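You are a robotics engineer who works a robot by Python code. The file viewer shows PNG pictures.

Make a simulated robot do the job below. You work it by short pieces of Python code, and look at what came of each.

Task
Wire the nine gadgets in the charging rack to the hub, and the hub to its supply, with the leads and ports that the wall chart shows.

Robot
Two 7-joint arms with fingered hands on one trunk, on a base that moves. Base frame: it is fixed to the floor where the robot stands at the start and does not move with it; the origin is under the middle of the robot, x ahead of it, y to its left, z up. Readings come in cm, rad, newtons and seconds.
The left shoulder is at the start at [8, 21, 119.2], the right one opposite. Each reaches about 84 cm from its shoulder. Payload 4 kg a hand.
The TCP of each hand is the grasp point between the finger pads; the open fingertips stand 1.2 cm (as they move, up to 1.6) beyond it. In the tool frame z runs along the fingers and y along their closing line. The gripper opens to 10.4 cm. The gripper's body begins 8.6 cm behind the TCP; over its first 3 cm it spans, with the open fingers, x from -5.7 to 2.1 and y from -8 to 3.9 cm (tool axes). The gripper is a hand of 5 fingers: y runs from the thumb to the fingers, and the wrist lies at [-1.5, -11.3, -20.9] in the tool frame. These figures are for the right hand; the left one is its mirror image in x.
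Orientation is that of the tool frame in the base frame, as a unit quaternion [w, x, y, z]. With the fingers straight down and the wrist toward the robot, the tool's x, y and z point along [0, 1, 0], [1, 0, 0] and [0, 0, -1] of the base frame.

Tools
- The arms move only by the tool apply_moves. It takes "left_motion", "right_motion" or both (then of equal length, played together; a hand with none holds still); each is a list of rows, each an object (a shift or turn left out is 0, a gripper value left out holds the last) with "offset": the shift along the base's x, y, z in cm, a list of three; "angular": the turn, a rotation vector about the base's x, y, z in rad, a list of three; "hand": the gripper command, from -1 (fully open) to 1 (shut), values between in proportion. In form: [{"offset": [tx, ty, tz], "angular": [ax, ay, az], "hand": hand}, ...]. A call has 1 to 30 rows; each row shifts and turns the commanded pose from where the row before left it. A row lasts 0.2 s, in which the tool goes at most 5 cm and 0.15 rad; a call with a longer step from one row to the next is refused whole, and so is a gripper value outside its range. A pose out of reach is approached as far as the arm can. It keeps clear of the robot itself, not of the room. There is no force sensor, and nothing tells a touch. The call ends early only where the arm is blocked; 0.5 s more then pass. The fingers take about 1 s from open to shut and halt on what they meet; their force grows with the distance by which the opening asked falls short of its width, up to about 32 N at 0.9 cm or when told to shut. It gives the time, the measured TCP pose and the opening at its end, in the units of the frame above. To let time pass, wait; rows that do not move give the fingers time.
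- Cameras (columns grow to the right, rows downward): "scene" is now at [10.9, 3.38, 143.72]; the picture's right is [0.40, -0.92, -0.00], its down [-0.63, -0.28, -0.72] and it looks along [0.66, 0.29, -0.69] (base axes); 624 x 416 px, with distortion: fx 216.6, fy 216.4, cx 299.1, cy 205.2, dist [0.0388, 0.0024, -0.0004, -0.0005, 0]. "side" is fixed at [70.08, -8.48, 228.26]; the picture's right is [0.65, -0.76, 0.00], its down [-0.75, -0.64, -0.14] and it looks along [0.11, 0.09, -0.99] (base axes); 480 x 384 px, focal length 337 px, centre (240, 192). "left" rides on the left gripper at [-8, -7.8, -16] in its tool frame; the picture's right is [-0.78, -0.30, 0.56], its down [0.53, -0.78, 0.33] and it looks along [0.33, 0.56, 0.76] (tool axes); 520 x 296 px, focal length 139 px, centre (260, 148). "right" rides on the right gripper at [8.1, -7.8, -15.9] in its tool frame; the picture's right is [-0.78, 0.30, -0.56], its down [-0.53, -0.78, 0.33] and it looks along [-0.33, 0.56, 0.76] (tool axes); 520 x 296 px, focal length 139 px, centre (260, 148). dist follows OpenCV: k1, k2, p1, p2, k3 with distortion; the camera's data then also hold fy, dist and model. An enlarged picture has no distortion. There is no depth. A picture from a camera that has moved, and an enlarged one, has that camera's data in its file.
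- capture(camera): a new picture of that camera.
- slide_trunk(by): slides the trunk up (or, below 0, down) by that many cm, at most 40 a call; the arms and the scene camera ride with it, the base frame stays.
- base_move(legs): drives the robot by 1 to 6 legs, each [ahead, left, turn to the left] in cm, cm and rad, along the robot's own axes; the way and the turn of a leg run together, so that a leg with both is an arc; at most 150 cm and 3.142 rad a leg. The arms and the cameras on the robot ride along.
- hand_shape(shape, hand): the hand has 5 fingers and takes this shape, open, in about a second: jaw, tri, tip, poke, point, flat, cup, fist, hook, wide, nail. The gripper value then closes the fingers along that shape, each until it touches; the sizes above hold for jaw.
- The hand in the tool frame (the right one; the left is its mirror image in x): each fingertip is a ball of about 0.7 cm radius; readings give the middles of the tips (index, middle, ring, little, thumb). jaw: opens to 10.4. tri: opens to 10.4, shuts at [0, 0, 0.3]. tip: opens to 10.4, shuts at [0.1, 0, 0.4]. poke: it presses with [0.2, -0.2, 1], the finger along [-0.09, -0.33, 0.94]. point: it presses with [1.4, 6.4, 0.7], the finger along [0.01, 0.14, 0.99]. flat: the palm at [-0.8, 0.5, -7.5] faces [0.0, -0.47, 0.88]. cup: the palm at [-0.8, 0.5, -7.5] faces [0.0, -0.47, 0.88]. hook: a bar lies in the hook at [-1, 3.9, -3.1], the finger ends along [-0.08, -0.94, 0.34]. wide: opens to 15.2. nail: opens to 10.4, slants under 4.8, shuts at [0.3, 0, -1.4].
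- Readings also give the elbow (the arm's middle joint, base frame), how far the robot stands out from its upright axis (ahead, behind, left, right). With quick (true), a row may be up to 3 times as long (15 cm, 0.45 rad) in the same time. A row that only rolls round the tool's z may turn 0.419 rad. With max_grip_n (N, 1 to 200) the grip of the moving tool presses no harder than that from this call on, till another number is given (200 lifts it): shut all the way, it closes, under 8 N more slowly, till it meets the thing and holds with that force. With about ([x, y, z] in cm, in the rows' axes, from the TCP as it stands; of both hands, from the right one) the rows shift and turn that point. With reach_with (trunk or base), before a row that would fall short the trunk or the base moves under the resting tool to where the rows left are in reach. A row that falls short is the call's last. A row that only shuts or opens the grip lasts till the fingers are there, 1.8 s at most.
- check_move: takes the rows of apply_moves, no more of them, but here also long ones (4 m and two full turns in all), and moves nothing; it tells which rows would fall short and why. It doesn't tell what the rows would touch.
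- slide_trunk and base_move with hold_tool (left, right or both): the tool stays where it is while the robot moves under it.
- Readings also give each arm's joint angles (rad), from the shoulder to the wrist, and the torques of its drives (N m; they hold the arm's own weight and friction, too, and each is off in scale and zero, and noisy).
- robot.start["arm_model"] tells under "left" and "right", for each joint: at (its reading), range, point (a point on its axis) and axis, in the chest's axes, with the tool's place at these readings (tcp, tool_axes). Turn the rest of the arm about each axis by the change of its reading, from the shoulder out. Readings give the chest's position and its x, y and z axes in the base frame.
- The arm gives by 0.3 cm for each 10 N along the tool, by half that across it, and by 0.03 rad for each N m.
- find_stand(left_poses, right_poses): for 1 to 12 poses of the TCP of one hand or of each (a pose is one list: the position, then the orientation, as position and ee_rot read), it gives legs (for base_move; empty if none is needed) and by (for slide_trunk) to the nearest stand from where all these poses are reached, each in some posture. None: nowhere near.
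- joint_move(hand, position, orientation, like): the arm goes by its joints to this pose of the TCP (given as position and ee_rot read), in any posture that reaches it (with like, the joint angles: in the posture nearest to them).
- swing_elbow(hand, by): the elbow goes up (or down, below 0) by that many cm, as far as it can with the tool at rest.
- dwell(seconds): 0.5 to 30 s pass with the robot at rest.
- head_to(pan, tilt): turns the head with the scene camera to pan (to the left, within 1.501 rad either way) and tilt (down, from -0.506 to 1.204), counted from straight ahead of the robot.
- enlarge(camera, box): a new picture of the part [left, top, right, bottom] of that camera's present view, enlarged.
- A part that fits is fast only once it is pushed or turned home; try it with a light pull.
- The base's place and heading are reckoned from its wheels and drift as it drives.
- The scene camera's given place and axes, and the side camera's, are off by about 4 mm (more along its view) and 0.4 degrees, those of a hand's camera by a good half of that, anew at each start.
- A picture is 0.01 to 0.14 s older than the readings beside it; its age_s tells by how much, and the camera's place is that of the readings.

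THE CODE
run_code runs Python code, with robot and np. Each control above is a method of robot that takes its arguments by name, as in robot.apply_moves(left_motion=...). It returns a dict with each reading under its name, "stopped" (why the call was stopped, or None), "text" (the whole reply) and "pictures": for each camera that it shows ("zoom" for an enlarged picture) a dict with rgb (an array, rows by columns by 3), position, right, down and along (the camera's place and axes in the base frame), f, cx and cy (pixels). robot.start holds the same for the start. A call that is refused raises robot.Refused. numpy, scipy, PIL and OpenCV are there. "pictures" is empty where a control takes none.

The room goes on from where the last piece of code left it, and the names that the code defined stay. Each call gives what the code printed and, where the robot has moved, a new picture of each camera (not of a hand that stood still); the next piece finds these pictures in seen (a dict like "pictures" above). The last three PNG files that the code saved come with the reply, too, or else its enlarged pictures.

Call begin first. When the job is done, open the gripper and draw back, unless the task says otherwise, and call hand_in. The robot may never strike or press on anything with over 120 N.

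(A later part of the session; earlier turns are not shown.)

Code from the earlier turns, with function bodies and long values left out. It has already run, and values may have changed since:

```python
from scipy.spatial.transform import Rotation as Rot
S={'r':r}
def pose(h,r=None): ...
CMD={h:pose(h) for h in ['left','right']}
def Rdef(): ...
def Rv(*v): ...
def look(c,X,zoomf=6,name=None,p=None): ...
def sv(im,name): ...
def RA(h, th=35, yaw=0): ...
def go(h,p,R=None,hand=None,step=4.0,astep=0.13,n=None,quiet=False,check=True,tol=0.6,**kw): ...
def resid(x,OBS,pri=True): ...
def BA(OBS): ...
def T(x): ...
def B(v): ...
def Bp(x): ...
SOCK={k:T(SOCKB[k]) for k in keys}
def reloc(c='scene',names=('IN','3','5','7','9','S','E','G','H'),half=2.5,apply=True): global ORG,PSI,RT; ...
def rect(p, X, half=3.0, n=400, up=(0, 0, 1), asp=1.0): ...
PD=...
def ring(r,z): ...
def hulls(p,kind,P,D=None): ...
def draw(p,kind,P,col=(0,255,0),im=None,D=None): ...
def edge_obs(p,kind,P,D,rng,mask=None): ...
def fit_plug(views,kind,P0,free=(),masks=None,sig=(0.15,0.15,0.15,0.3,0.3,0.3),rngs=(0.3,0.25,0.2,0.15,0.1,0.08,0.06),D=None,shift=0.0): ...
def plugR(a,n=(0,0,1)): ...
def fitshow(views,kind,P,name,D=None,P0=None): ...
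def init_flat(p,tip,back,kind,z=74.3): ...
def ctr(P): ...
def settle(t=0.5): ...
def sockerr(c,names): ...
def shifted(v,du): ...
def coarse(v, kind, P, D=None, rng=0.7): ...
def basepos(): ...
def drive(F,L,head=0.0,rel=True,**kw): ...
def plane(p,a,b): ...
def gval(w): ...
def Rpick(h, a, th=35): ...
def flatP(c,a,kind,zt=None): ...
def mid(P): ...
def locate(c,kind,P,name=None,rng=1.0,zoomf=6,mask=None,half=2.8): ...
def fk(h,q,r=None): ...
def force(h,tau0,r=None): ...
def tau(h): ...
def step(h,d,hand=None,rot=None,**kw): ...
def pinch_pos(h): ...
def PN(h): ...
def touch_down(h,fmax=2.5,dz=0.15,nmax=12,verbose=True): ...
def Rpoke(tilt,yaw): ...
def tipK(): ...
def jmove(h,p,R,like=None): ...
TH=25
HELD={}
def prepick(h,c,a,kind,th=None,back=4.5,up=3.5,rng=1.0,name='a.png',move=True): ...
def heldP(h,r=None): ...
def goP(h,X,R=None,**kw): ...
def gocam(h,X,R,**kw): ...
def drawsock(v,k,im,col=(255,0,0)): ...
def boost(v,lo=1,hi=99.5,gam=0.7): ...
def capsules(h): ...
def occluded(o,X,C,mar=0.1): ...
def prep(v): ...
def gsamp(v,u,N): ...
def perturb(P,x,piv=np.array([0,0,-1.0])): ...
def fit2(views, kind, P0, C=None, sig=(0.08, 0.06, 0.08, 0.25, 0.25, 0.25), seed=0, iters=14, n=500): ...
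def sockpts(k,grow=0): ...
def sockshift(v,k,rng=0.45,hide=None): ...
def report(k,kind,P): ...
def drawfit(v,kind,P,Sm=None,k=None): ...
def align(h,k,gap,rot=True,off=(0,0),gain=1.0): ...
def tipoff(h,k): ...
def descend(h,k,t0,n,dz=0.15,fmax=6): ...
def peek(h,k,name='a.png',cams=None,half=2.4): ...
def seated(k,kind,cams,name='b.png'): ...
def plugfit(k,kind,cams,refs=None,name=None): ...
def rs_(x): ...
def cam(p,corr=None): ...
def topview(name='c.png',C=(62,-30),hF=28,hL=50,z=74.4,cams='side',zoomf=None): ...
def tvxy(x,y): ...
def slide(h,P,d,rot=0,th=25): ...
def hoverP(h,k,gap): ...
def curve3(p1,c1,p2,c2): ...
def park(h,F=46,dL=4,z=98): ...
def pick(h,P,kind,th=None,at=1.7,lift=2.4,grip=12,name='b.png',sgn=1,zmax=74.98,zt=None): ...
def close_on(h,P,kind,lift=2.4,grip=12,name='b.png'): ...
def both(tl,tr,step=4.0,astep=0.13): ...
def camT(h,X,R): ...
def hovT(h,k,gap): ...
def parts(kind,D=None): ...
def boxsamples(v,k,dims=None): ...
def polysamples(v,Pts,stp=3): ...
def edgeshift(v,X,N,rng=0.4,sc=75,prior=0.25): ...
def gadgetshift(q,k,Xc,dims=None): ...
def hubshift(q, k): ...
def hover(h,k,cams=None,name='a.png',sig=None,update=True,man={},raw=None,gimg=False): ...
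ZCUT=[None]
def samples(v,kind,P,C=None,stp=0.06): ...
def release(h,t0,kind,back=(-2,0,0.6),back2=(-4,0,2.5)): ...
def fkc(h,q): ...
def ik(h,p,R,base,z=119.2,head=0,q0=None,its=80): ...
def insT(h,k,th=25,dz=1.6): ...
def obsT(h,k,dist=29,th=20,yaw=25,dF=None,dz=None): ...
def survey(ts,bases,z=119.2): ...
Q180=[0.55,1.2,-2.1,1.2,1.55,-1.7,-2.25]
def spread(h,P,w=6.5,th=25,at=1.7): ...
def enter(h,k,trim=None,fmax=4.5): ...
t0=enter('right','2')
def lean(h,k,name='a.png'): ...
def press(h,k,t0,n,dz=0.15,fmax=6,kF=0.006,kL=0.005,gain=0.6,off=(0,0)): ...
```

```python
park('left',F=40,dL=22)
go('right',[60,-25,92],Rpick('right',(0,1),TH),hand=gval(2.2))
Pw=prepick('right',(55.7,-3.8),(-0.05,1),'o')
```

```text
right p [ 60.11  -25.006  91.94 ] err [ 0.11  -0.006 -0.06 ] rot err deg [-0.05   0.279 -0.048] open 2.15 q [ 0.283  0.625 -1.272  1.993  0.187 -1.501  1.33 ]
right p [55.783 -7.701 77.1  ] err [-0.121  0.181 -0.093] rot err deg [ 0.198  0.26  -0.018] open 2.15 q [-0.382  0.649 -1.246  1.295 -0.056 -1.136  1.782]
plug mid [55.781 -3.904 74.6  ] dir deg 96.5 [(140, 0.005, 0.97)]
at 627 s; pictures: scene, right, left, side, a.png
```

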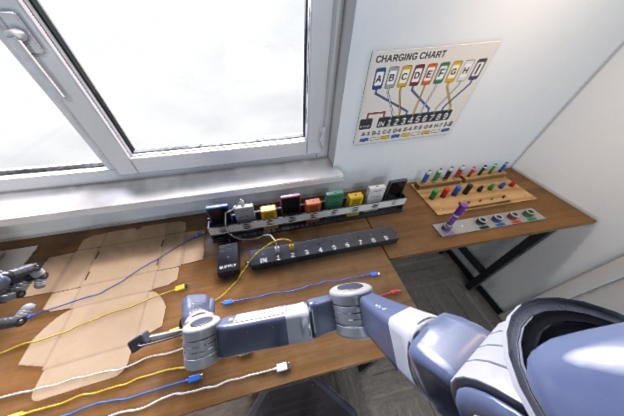

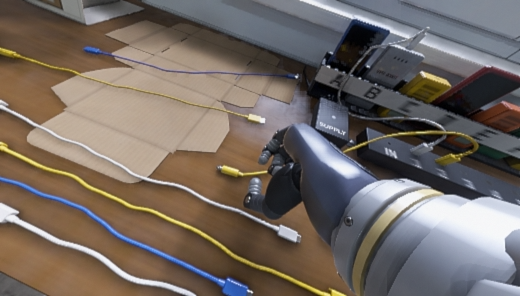

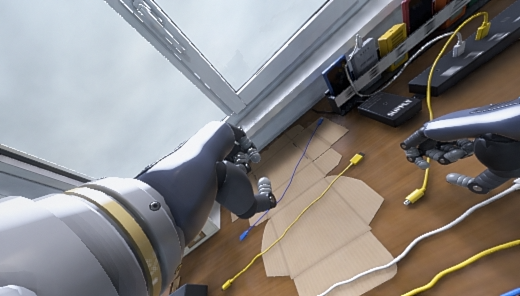

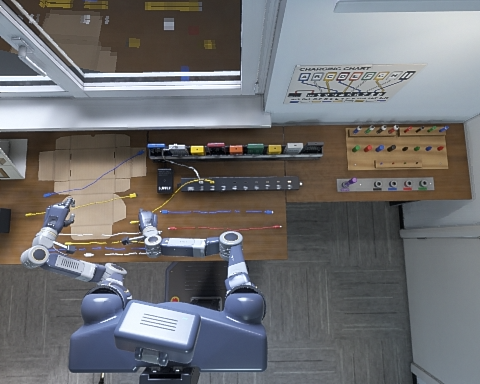

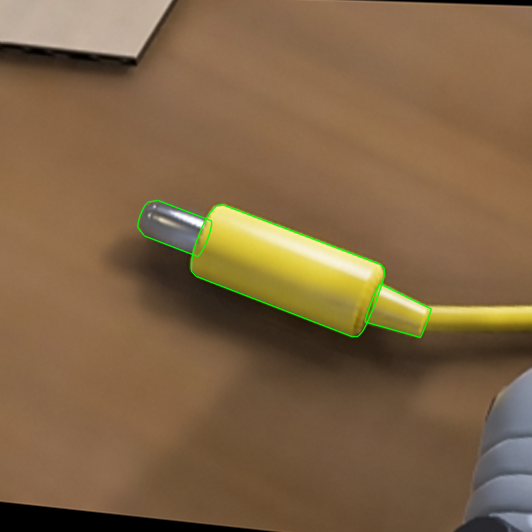

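```python
pick('right',Pw,'o',at=1.8)
```

```text
touch at [56.035 -4.273 74.757] aim [55.837 -4.4   74.85 ] [-0.8 -1.4  4.7]
opening 0.58 0.33 [0.44, 0.82, -1.23] [0.3, -1.23, -1.52]
at 635 s; pictures: scene, right, side, b.png
```

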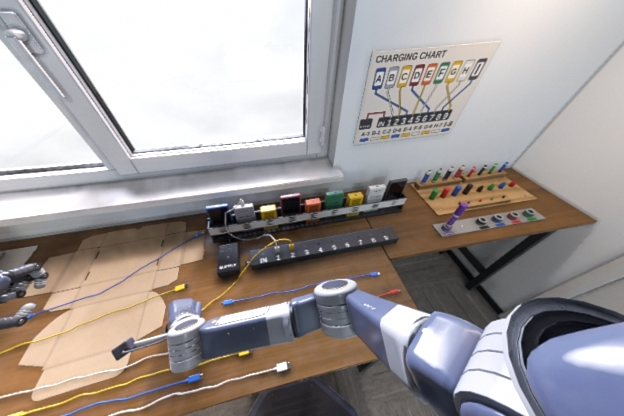

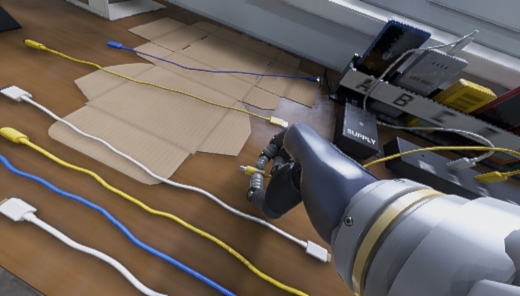

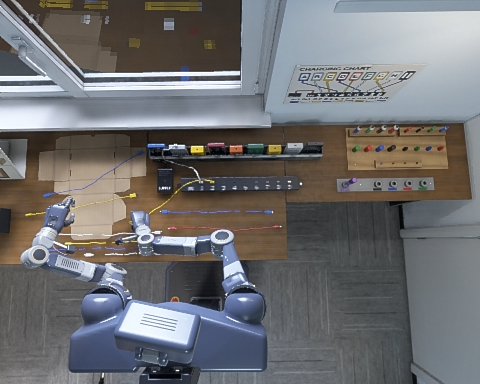

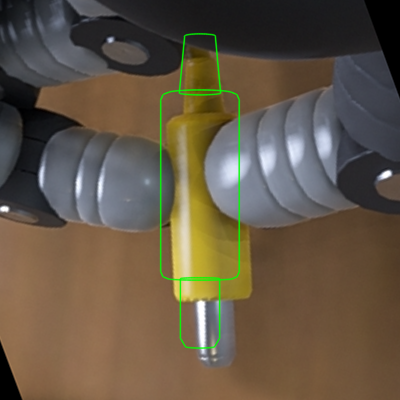

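```python
def inhand(h,name=None,sig=(0.02,0.12,0.02,0.25,0.02,0.35)):
    kind=HELD[h]['kind']; P0=heldP(h); q=look(h,ctr(P0),6); v=boost(rect(q,ctr(P0),2.8,420,up=-P0[1][:,2]))
    P,qq,Sm=fit2([v],kind,P0,capsules(h),sig=sig); p,R=pose(h); HELD[h]['P']=(R.T@(P[0]-p),R.T@P[1]); print('inhand',qq,(P[0]-P0[0])@P0[1])
    if name: sv(drawfit(v,kind,P,Sm[0]),name)
inhand('right')
goP('right',[58,-16,86],step=3.5)
goP('right',[64,-30,97],RA('right',TH),step=3.5,astep=0.13)
goP('right',[86.0,-34,94],step=3.5)
inhand('right','b.png'); q=look('scene',[80,-32,88],3.5,'c.png')
```

```text
inhand [(122, 1.0)] [ 0.206 -0.007  0.269]
right p [ 57.98  -15.372  84.63 ] err [0.027 0.217 0.037] rot err deg [-0.105  0.245 -0.217] open 0.33 q [ 0.007  0.63  -1.332  1.686  0.086 -1.265  1.482]
right p [ 65.417 -30.136  96.63 ] err [ 0.01  -0.136  0.043] rot err deg [-0.152  0.174  0.109] open 0.42 q [ 0.513  1.419 -2.047  2.117 -0.19  -0.937  0.417]
right p [ 87.425 -33.931  93.67 ] err [0.018 0.069 0.083] rot err deg [-0.095  0.152  0.019] open 0.42 q [ 0.457  1.403 -1.916  1.319 -0.199 -0.188  0.459]
inhand [(123, 0.99)] [-0.035  0.003 -0.067]
at 642 s; pictures: scene, right, side, b.png, c.png
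```

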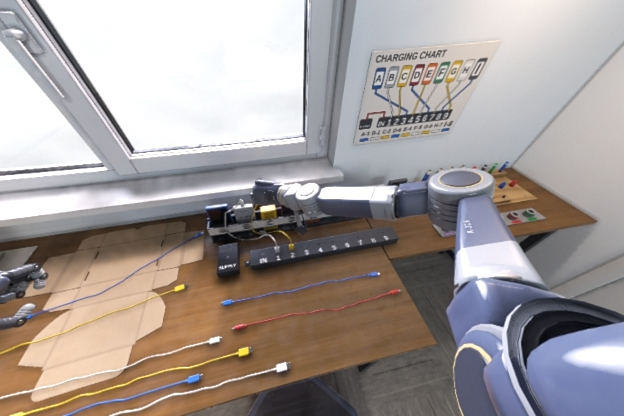

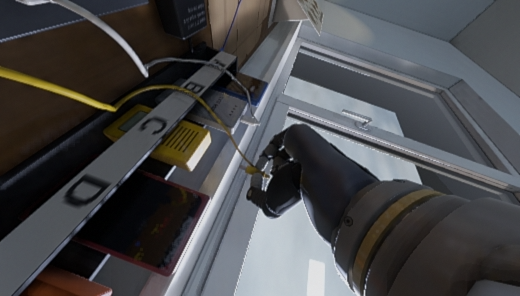

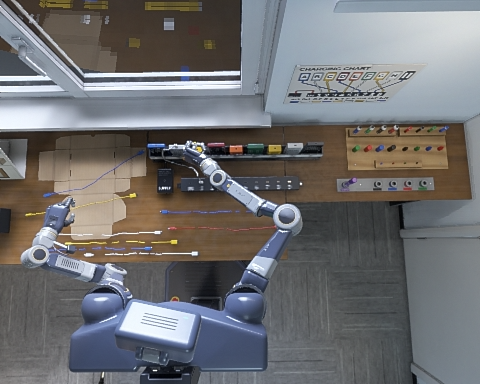

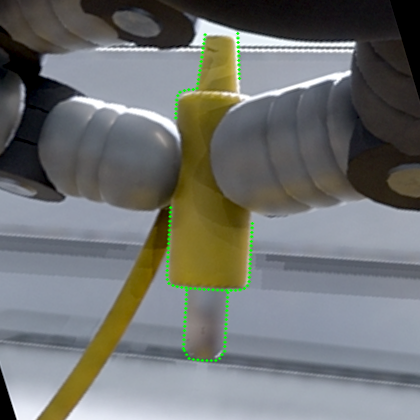

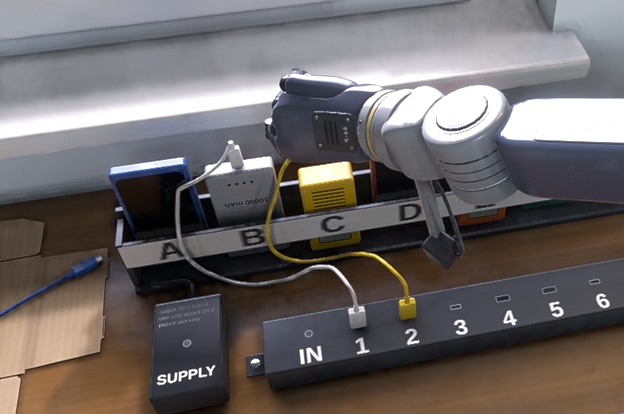

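```python
go('left',[66,0,100],Rv(0,0,-20)@RA('left',35))
both(obsT('left','C',dF=-12,dist=29,dz=9),hovT('right','C',1.2)); settle()
P=hover('right','C',sig=(0.15,0.06,0.01,0.2,0.3,0.2))
```

```text
left p [65.942  0.313 99.76 ] err [-0.058  0.313 -0.24 ] rot err deg [-0.091 -0.019  0.092] open 2.4 q [ 1.218  0.675 -0.546  1.616  1.597 -1.864 -2.21 ]
left p [ 87.121 -19.395  96.44 ] err [-0.135  0.185 -0.257] rot err deg [0.353 0.007 0.024] open 2.4 q [ 0.524  0.808 -0.572  1.077  1.588 -1.204 -2.581]
right p [ 87.702 -33.752  89.26 ] err [-0.016 -0.104  0.024] rot err deg [0.053 0.263 0.063] open 0.36 q [ 0.443  1.236 -1.843  1.22  -0.314 -0.15   0.403]
  right ref score 0.87 shift cm [-0.179  0.067]
  left ref score 0.91 shift cm [ 0.061 -0.047]
  fit [(118, 1.0), (76, 0.99)] moved [0.15  0.125 0.164] opening 0.36
tip-sock [0.371 0.015 1.238]  lean of tip F -2.9 L -0.9 yaw 0.4
at 648 s; pictures: scene, right, left, side, a.png
```

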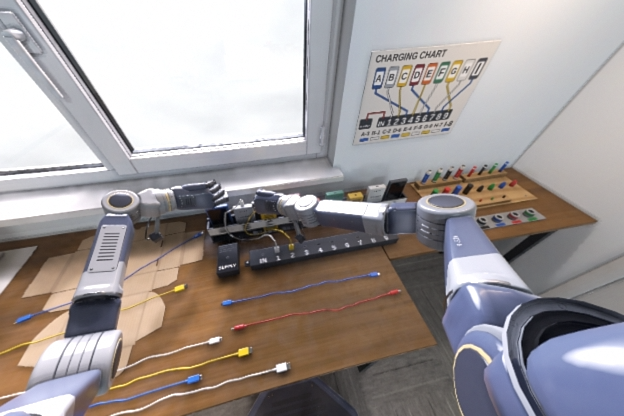

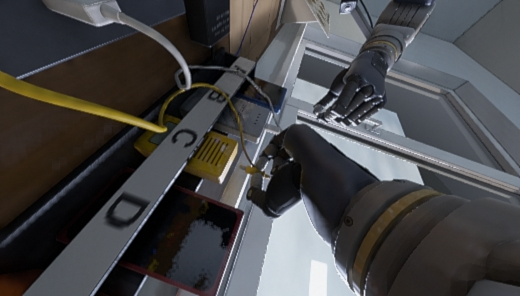

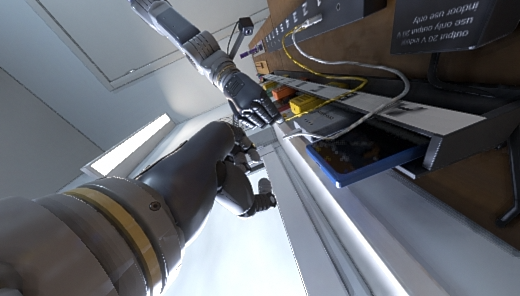

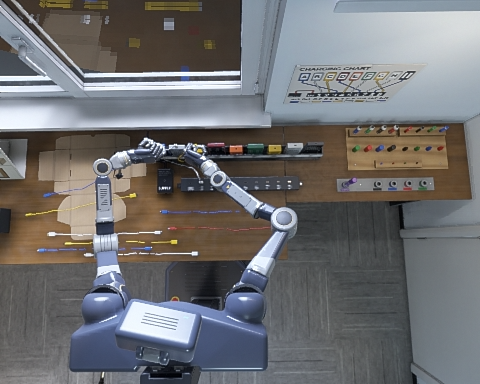

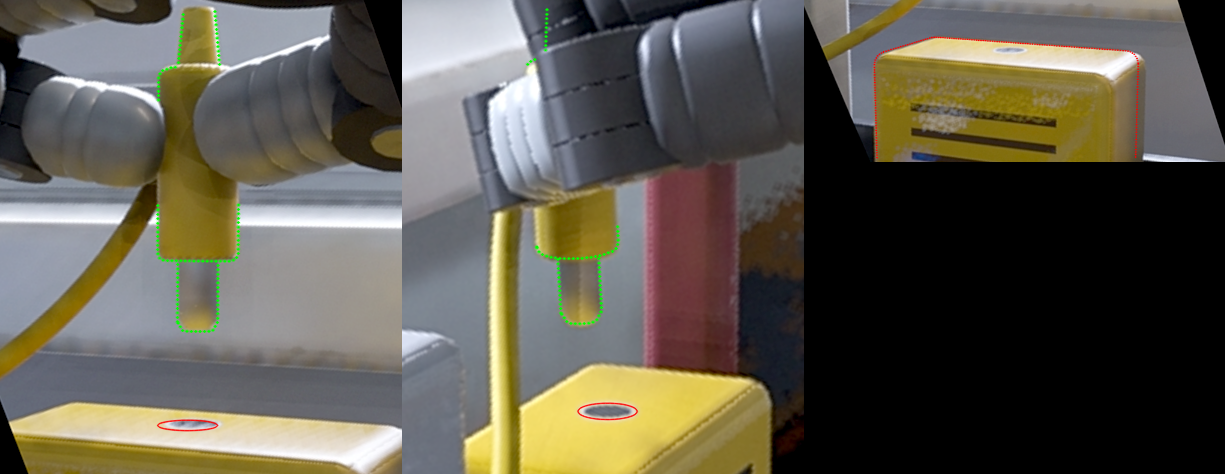

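```python
GD={k:v for ks,v in (('ADI',(7.22,1.28,0.22)),('BFH',(6.72,1.78,0.22)),('CEG',(5.48,2.78,0.22))) for k in ks}
align('right','C',0.4)
P=hover('right','C',sig=(0.05,0.03,0.01,0.15,0.15,0.15))
```

```text
right ref score 0.85 shift cm [-0.099 -0.056]
  left ref score 0.91 shift cm [ 0.053 -0.044]
  fit [(117, 1.0), (80, 0.93)] moved [ 0.097  0.074 -0.046] opening 0.36
tip-sock [-0.05   0.205  0.44 ]  lean of tip F 0.2 L -0.6 yaw 0.3
at 650 s; pictures: scene, right, side, a.png
```

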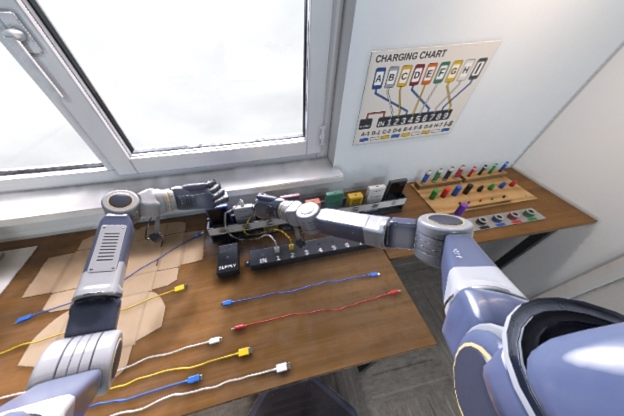

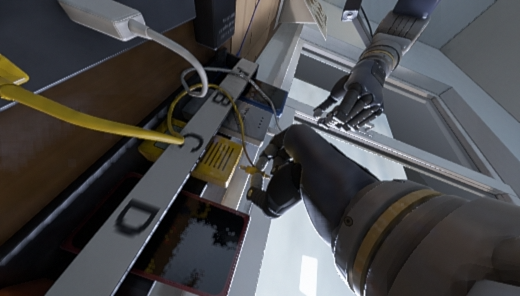

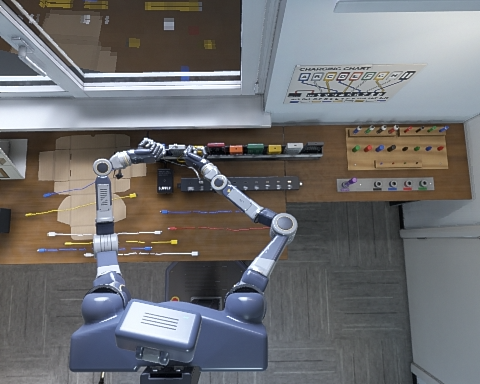

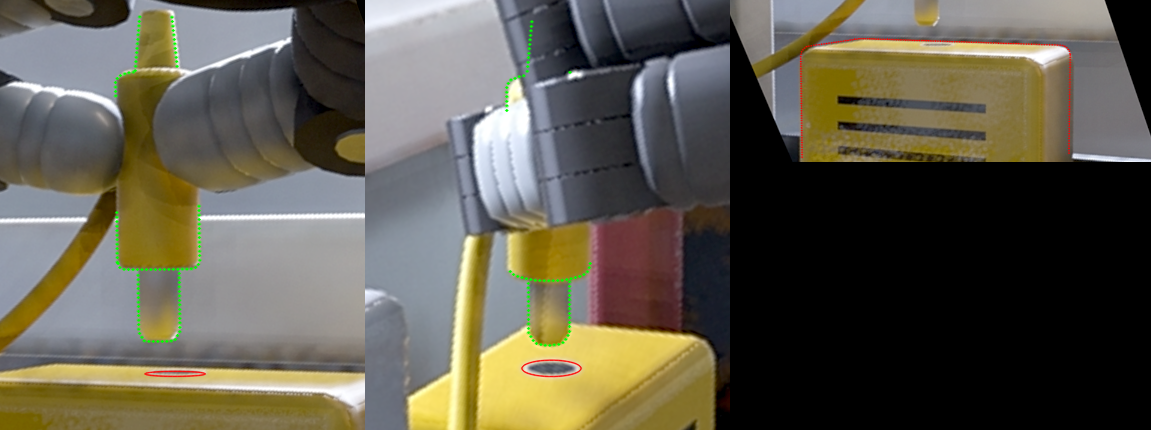

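```python
def enter(h,k,fmax=4.5):
    t0=tau(h)
    for z in (0.3,0.2):
        d=tipoff(h,k); step(h,[-0.75*d[0],-0.75*d[1],-max(0,d[2]-z)])
    print('over',tipoff(h,k)); press(h,k,t0,7,fmax=fmax); peek(h,k); return t0
t0=enter('right','C')
```

```text
over [ 0.001 -0.034  0.08 ]
(0.01,-0.14,0.10) f-1,-1,0.4 | (-0.14,0.01,-0.06) f1,-0,0.3 | (-0.00,0.07,-0.14) f0,-0,2.5 | (-0.03,-0.07,-0.32) f3,1,1.6 | (-0.06,-0.05,-0.35) f-1,-2,5.0 open 0.3
at 654 s; pictures: scene, right, side, a.png
```

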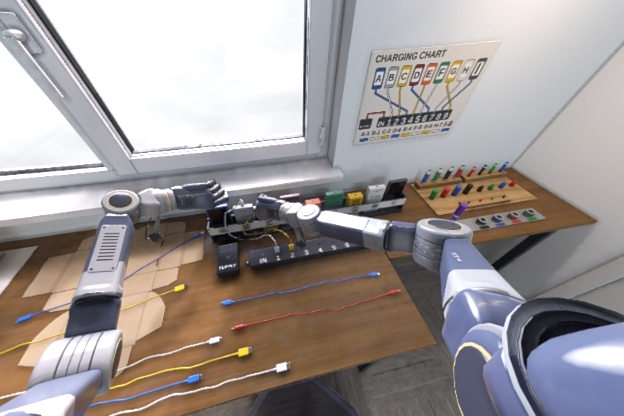

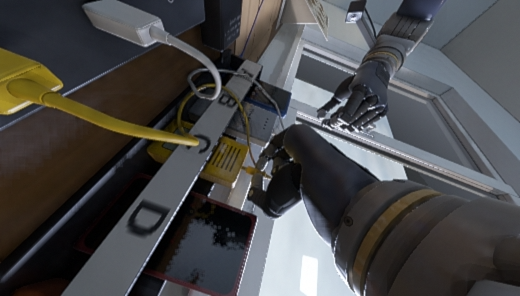

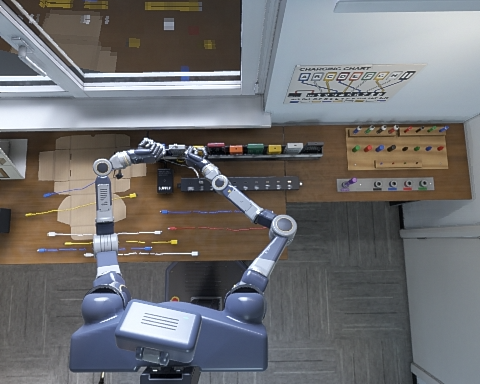

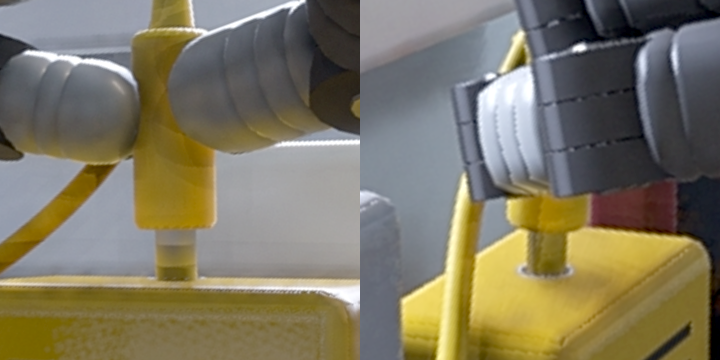

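```python
step('right',[0,0,0],hand=1.0,max_grip_n=22)
press('right','C',t0,10,fmax=13); peek('right','C')
```

```text
(-0.03,0.04,-0.57) f-2,-3,5.9 | (-0.06,-0.06,-0.55) f-1,-3,7.0 | (0.09,0.14,-0.69) f0,-2,8.4 | (-0.17,-0.05,-0.75) f1,-1,9.3 | (-0.05,0.06,-1.00) f0,-0,8.2 | (-0.05,0.01,-1.14) f1,0,8.0 | (-0.03,-0.03,-1.36) f2,1,9.4 | (-0.03,-0.05,-1.38) f4,3,11.9 | (-0.09,-0.03,-1.29) f1,0,14.8 open 0.17
at 659 s; pictures: scene, right, side, a.png
```

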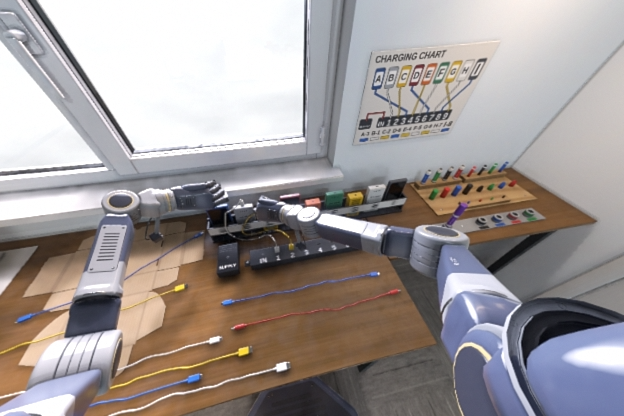

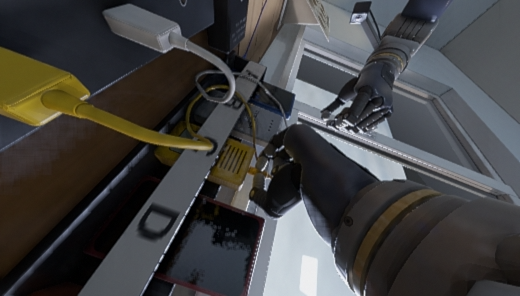

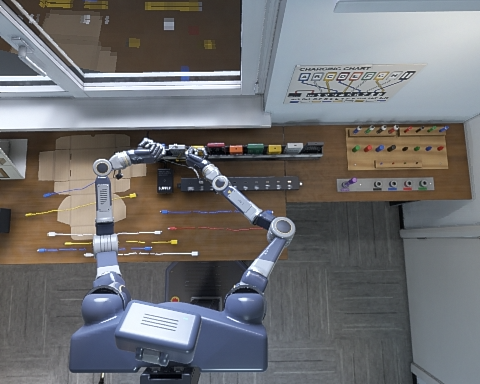

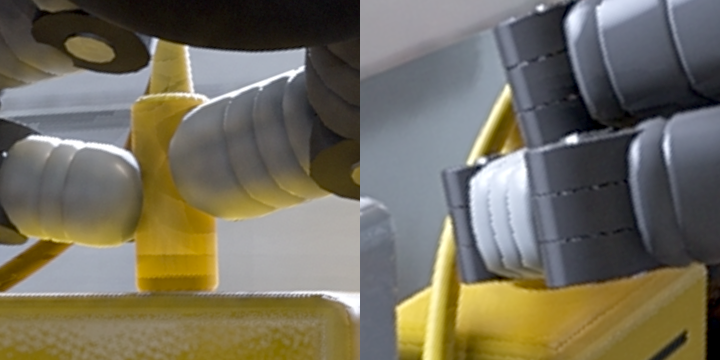

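```python
release('right',t0,'o',back=(-2,0,1.0),back2=(-3,0,3))
seated('C','o',['right','left'])
step('right',[-6,-4,6],n=3); step('left',[-10,10,4],n=4); park('left'); park('right',F=42,dL=8)
q=look('scene',[78,-30,82],3.2,'c.png')
```

```text
at 674 s; pictures: scene, right, left, side, b.png, c.png
```

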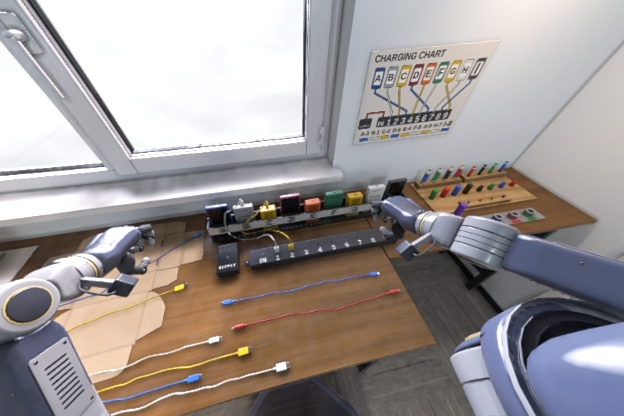

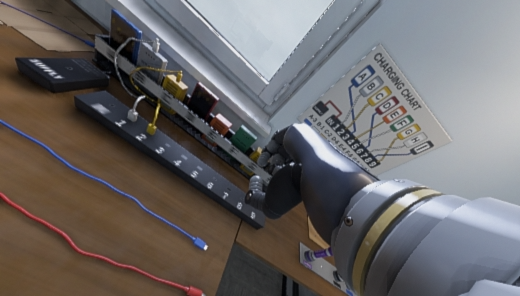

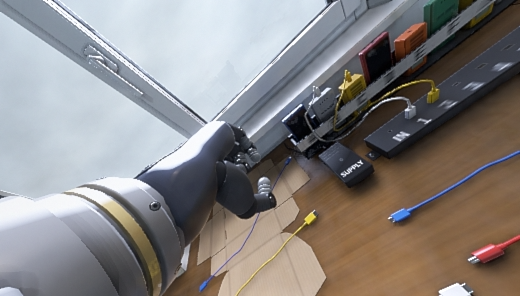

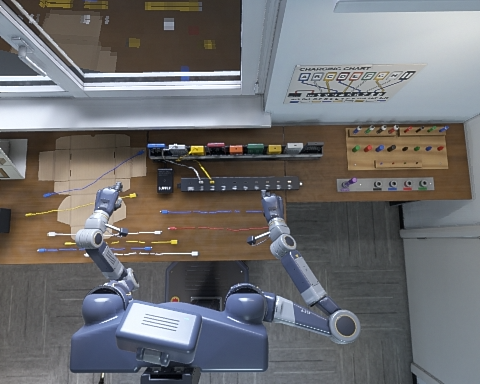

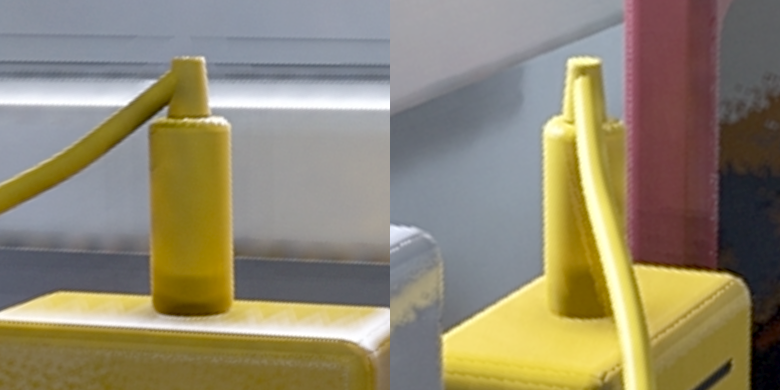

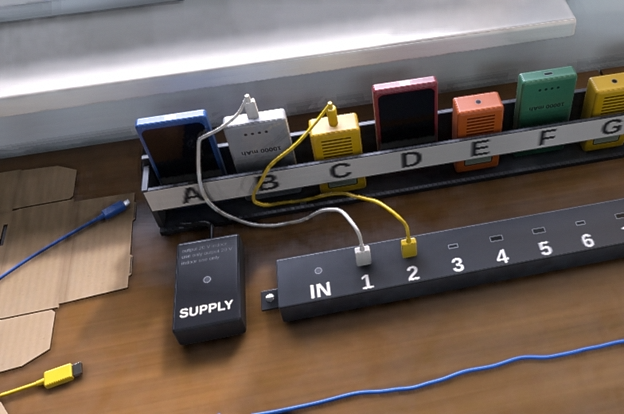

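```python
def to180(X,a=(0,-1),z=88,w=2.35):
    R=Rpick('right',a,TH); b=basepos()[0]; p=np.array([X[0],X[1],z])-np.array([a[0],a[1],0])*4.5
    q,e,m,el=ik('right',p,R,b,S['r']['chest position'][2],q0=Q180); print('ik',q.round(2),round(e,2),round(m,2),el.round(0))
    q2,e2,m2,el=ik('right',[X[0],X[1],73.5],R,b,S['r']['chest position'][2],q0=q); print('ik low',q2.round(2),round(e2,2),round(m2,2))
    assert e<0.1 and e2<0.1
    step('right',[0,0,0],hand=gval(w)); jmove('right',p,R,like=q)
go('right',[60,-58,98],Rv(0,0,70)@Rv(0,-10,0)@Rdef())
to180((59.6,-66.2))
Pw=prepick('right',(59.6,-66.2),(0,-1),'c')
```

```text
right p [ 60.087 -57.879  97.95 ] err [ 0.087  0.121 -0.05 ] rot err deg [-0.04   0.238  0.048] open 1.63 q [ 1.304  0.925 -1.042  1.778  1.66  -1.656 -0.883]
ik [ 0.55  1.58 -2.07  1.31  1.87 -1.84 -2.3 ] 0.0 0.16 [ 52. -70. 120.]
ik low [ 0.58  1.18 -2.05  0.97  1.49 -1.73 -2.48] 0.0 0.28
right p [ 59.488 -61.628  87.86 ] err [-0.112  0.072 -0.14 ] rot err deg [0.159 0.094 0.239] open 2.38 q [ 0.562  1.52  -1.988  1.307  1.789 -1.899 -2.272]
right p [ 59.376 -62.085  76.81 ] err [-0.224  0.029 -0.158] rot err deg [-0.049 -0.051  0.009] open 2.38 q [ 0.468  1.321 -2.149  1.08   1.712 -1.702 -2.36 ]
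plug mid [ 59.328 -65.55   74.375] dir deg -93.5 [(129, 0.007, 0.98)]
at 683 s; pictures: scene, right, side, a.png
```

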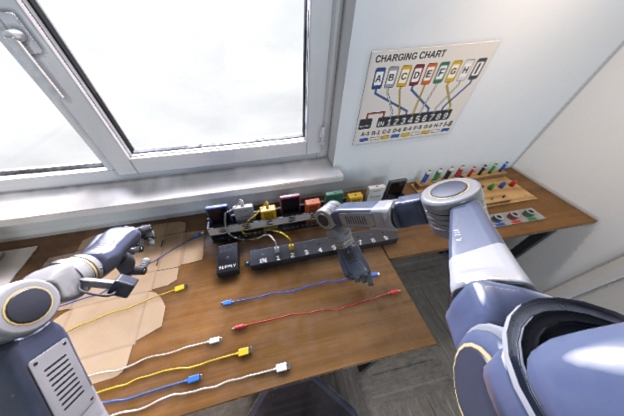

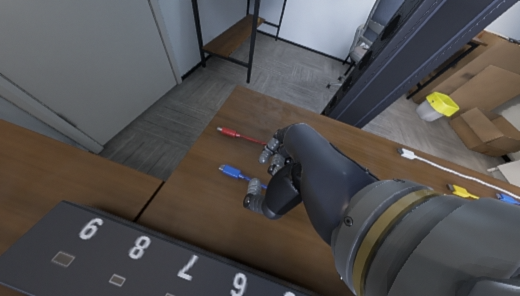

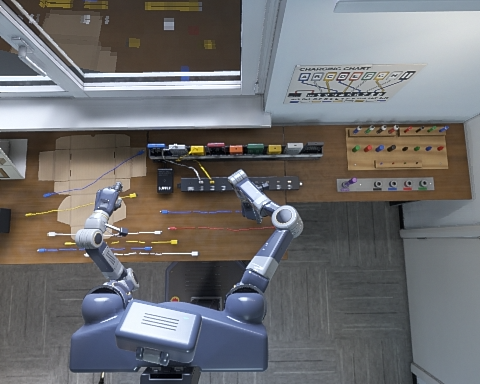

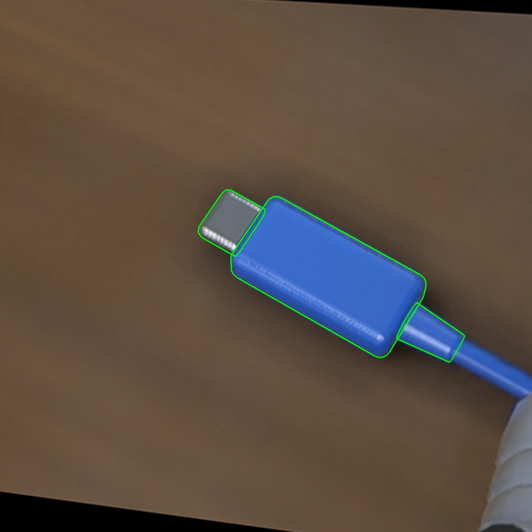

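```python
ok=pick('right',Pw,'c',at=1.8)
if ok:
    inhand('right')
    goP('right',[59,-56,88],step=3.5)
    goP('right',[62,-48,92],RA('right',TH),step=3.5,astep=0.13)
    goP('right',[72.6,-45,87],step=3.5); inhand('right')
    q=look('scene',[68,-35,82],3.2,'c.png')
```

```text
touch at [ 59.194 -65.275  74.721] aim [ 59.359 -65.051  74.85 ] [0.2 0.2 4. ]
opening 0.86 0.77 [0.37, 1.0, -1.38] [0.34, -1.27, -1.51]
inhand [(119, 1.0)] [-0.168  0.001  0.248]
right p [ 59.237 -56.429  86.55 ] err [ 0.263 -0.017 -0.043] rot err deg [-0.106 -0.043  0.237] open 0.7 q [ 0.429  1.51  -2.025  1.257  1.906 -1.84  -2.149]
right p [ 63.344 -48.129  91.7  ] err [-0.063 -0.129  0.113] rot err deg [-0.095  0.152  0.019] open 0.61 q [ 1.756  0.944 -2.166  2.143  1.04  -0.295 -1.62 ]
right p [ 73.827 -44.986  86.57 ] err [-0.18   0.014 -0.017] rot err deg [-0.037  0.299  0.006] open 0.6 q [ 1.269  0.799 -1.873  1.73   1.056 -0.26  -1.611]
inhand [(118, 0.92)] [0.145 0.01  0.198]
at 699 s; pictures: scene, right, side, b.png, c.png
```

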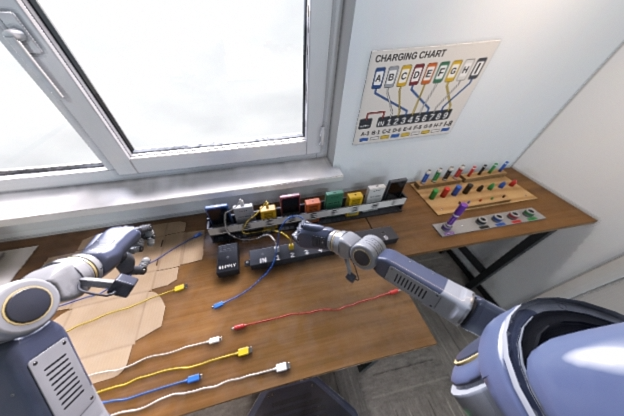

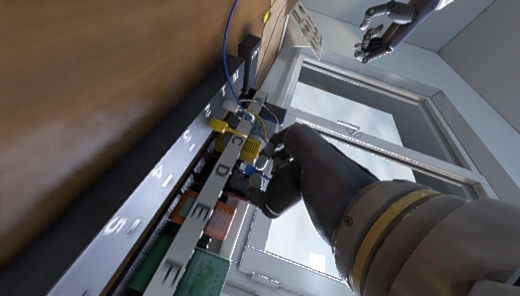

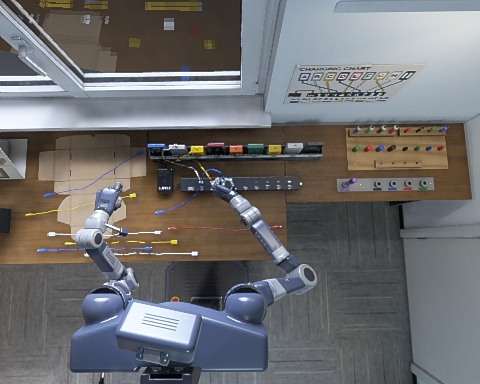

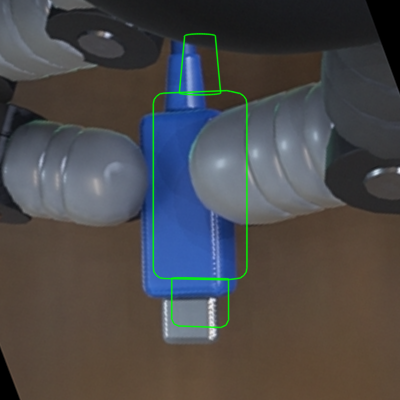

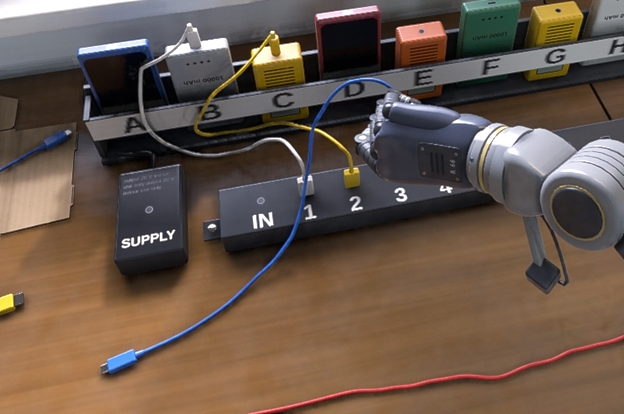

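```python
both(obsT('left','3',dF=-9,dist=28), hovT('right','3',1.1)); settle()
r=hover('right','3')
print(r)
import inspect
```

```text
left p [ 76.543 -31.449  89.96 ] err [-0.269  0.139 -0.033] rot err deg [ 0.376 -0.008  0.182] open 2.4 q [ 0.609  0.417 -0.876  1.494  1.375 -0.929 -2.452]
right p [ 74.254 -45.071  80.51 ] err [ 0.014 -0.168 -0.113] rot err deg [-0.06   0.242  0.041] open 0.63 q [ 1.148  0.878 -2.047  1.545  1.157  0.033 -1.625]
  right ref score 0.84 shift cm [-0.036 -0.061]
  left ref score 0.96 shift cm [0.102 0.013]
  fit [(98, 0.97), (83, 0.87)] moved [0.089 0.25  0.056] opening 0.63
tip-sock [0.165 0.031 1.078]  lean of tip F -10.4 L -0.1 yaw 7.5
(array([ 73.288, -44.977,  78.985]), array([[ 0.131, -0.975, -0.182],
       [-0.991, -0.133, -0.001],
       [-0.023,  0.181, -0.983]]))
at 703 s; pictures: scene, right, left, side, a.png
```

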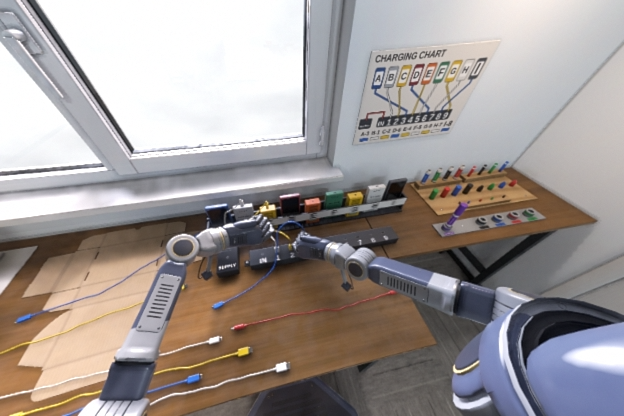

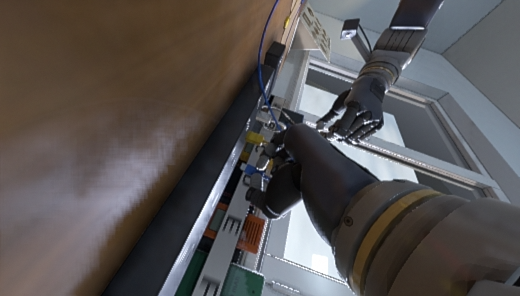

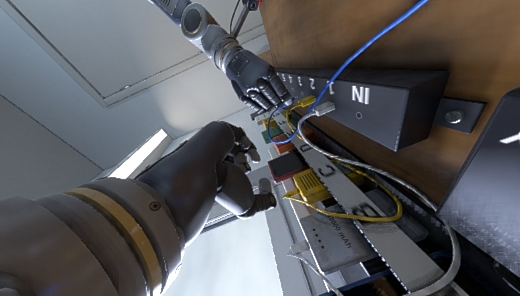

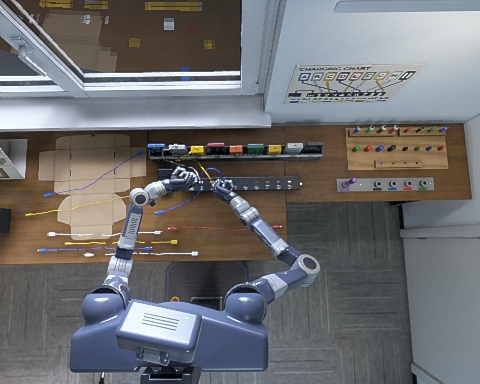

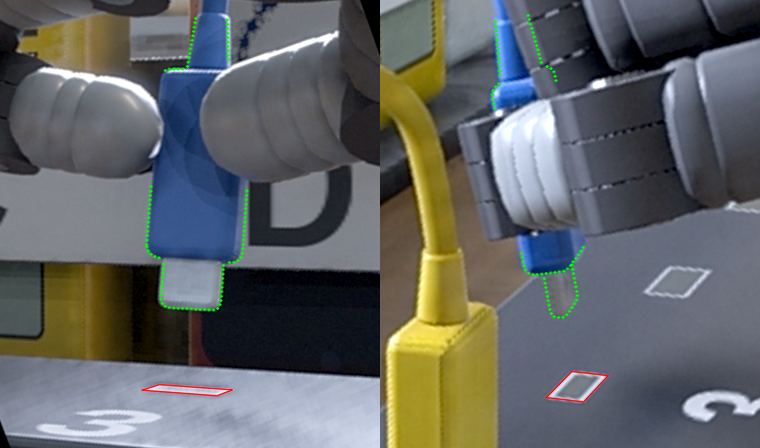

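```python
align('right','3',0.5); settle()
r=hover('right','3',sig=(0.04,0.05,0.05,0.15,0.15,0.15))
```

```text
right ref score 0.82 shift cm [ 0.114 -0.115]
  left ref score 0.95 shift cm [0.108 0.003]
  fit [(99, 0.98), (62, 0.5)] moved [-0.026 -0.107 -0.074] opening 0.65
tip-sock [-0.054  0.04   0.439]  lean of tip F 0.7 L 0.3 yaw 2.5
at 705 s; pictures: scene, right, side, a.png
```

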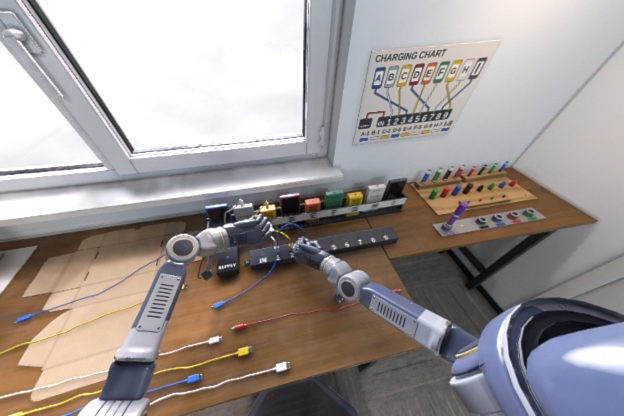

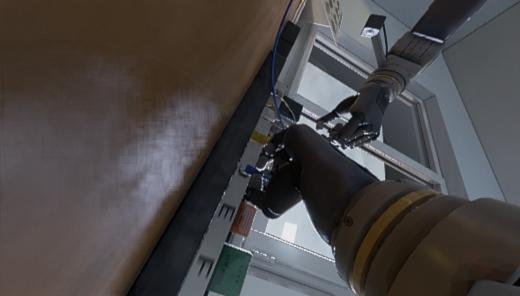

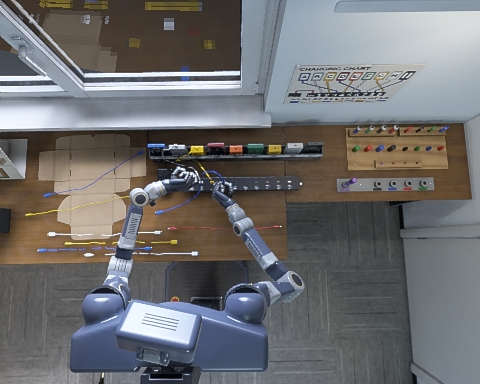

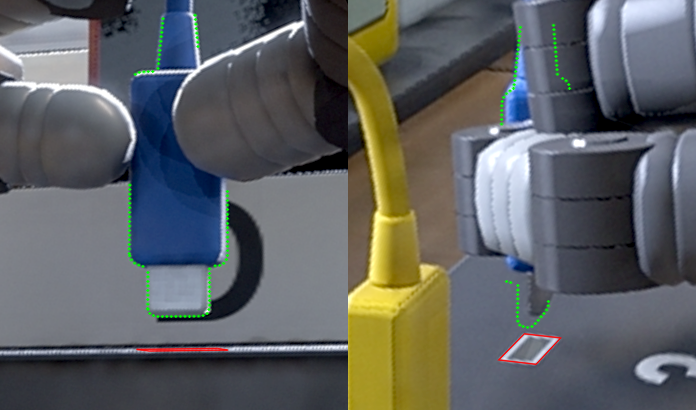

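```python
align('right','3',0.25,rot=False,off=(0.05,0))
t0=enter('right','3')
peek('right','3')
```

```text
over [-0.033  0.048  0.199]
(0.06,0.04,-0.06) f-1,-0,0.4 | (0.16,0.03,-0.14) f-2,-1,2.3 | (-0.02,-0.20,-0.21) f-2,-0,2.9 | (-0.08,0.07,-0.28) f-0,0,2.5 | (-0.14,-0.03,-0.41) f0,0,3.8 | (0.03,0.10,-0.64) f3,2,3.1 | (-0.17,-0.03,-0.67) f-3,1,6.0 open 0.64
at 711 s; pictures: scene, right, side, a.png
```

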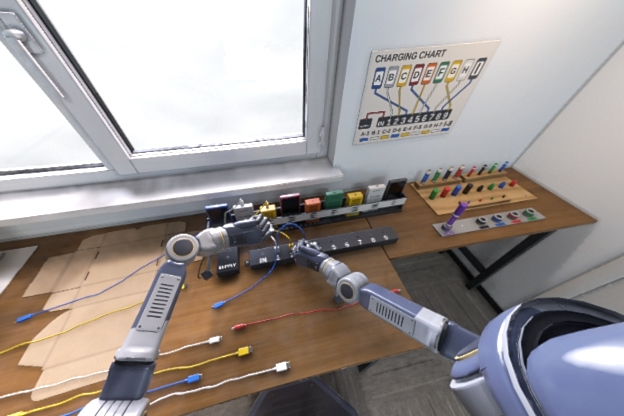

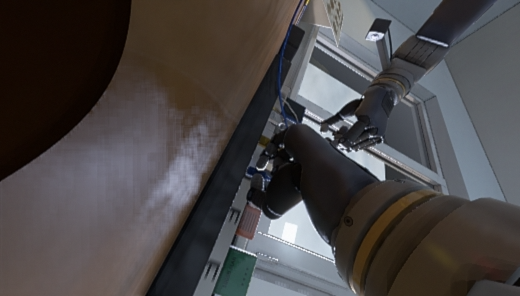

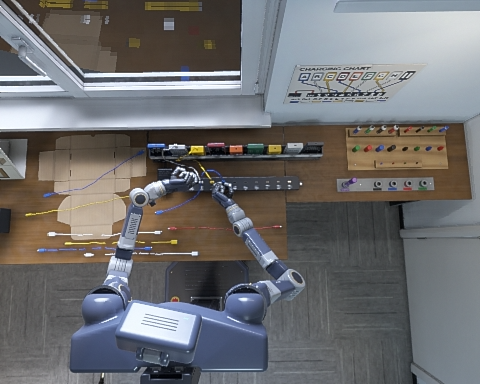

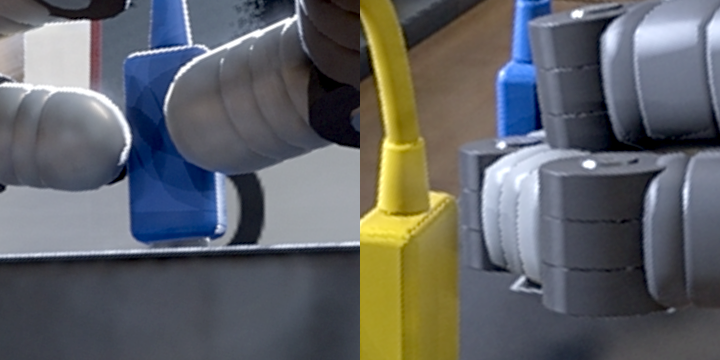

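```python
p,R=pose('right'); print(p, p+R@np.array([8.1,-7.8,-15.9]), p+R@np.array([-1.5,-11.3,-20.9]))
print(force('right',t0))
print(PD)
```

```text
[ 73.491 -45.097  79.01 ] [ 55.19  -50.503  75.124] [ 52.292 -53.642  85.667]
[-2.677  1.037  6.05 ]
{'a': {'L': 2.6, 'W': 1.6, 'T': 0.8, 'r': 0.15, 'l': 0.95, 'w': 1.2, 't': 0.45}, 'c': {'L': 2.6, 'W': 1.25, 'T': 0.65, 'r': 0.15, 'l': 0.67, 'w': 0.83, 't': 0.26}, 'o': {'L': 2.6, 'W': 1.1, 'T': 1.1, 'r': 0.1, 'l': 0.95, 'w': 0.55, 't': 0.55}}
at 711 s; pictures: none, as the robot has not moved
```

```python
def pitch(h,deg,about=None):
    # raise the wrist by turning about the pinch (positive: fingers point further down)
    p,R=CMD[h]; X=(p+R@PN(h)) if about is None else about
    y=R[:,1]*(1 if h=='right' else -1); y=np.array([y[0],y[1],0]); y/=np.linalg.norm(y)
    dR=Rot.from_rotvec(y*np.radians(deg)).as_matrix()
    go(h,X+dR@(p-X),dR@R,quiet=True,check=False,step=1.0,astep=0.04); settle()
def camz(h):
    p,R=pose(h); return p+R@np.array([8.1 if h=='right' else -8,-7.8,-15.9])
Pw=heldP('right')
step('right',[0,0,0.1])
pitch('right',8)
print(camz('right'),force('right',t0),pinch_pos('right'))
# plug has pivoted in the pinch
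p,R=pose('right'); HELD['right']['P']=(R.T@(Pw[0]-p),R.T@Pw[1])
lean('right','3')
```

```text
[ 54.71  -50.385  77.347] [-0.942 -0.112  4.478] [ 71.981 -45.062  79.095]
lean of tip F 0.5 L 0.3 [(61, 0.95), (42, 0.86)]
at 713 s; pictures: scene, right, side, a.png
```

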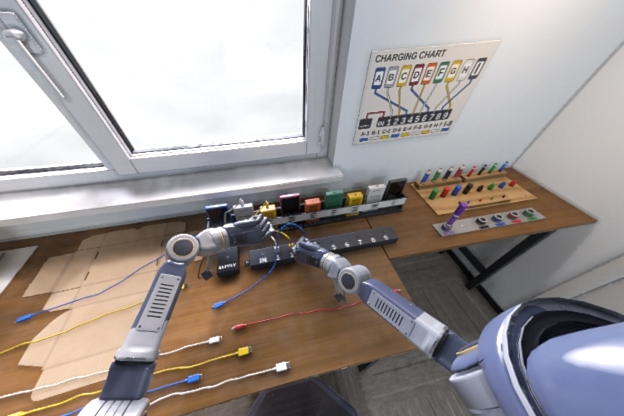

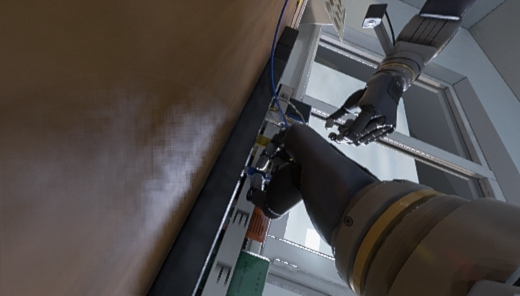

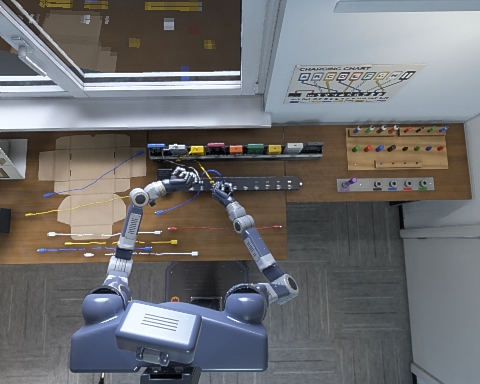

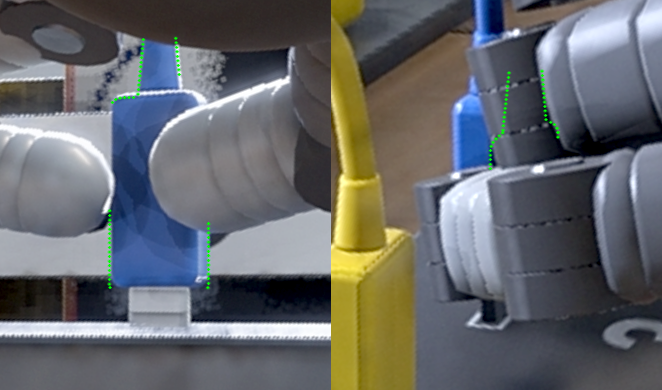

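```python
def setheld(h,k,tip,R=None):
    kind=HELD[h]['kind']; Rp=heldP(h)[1] if R is None else R
    X=SOCK[k]+np.array(tip)-Rp[:,2]*PD[kind]['l']; p,Rh=pose(h); HELD[h]['P']=(Rh.T@(X-p),Rh.T@Rp)
d=tipoff('right','3'); print(d)
setheld('right','3',[d[0],d[1],-0.1])
step('right',[0,0,0.45]); step('right',[0,0,0.45]); settle(); ZCUT[0]=None
print(tipoff('right','3'))
r=hover('right','3',raw='b.png')
```

```text
[-0.165 -0.028 -0.671]
[ 0.043 -0.063  0.652]
  right ref score 0.4 shift cm [ 0.137 -0.041]
  left ref score 0.93 shift cm [0.003 0.071]
  fit [(100, 0.97), (72, 0.64)] moved [ 0.052  0.148 -0.351] opening 0.49
tip-sock [0.038 0.113 0.304]  lean of tip F -4.4 L 3.0 yaw 3.3
at 715 s; pictures: scene, right, side, a.png, b.png
```

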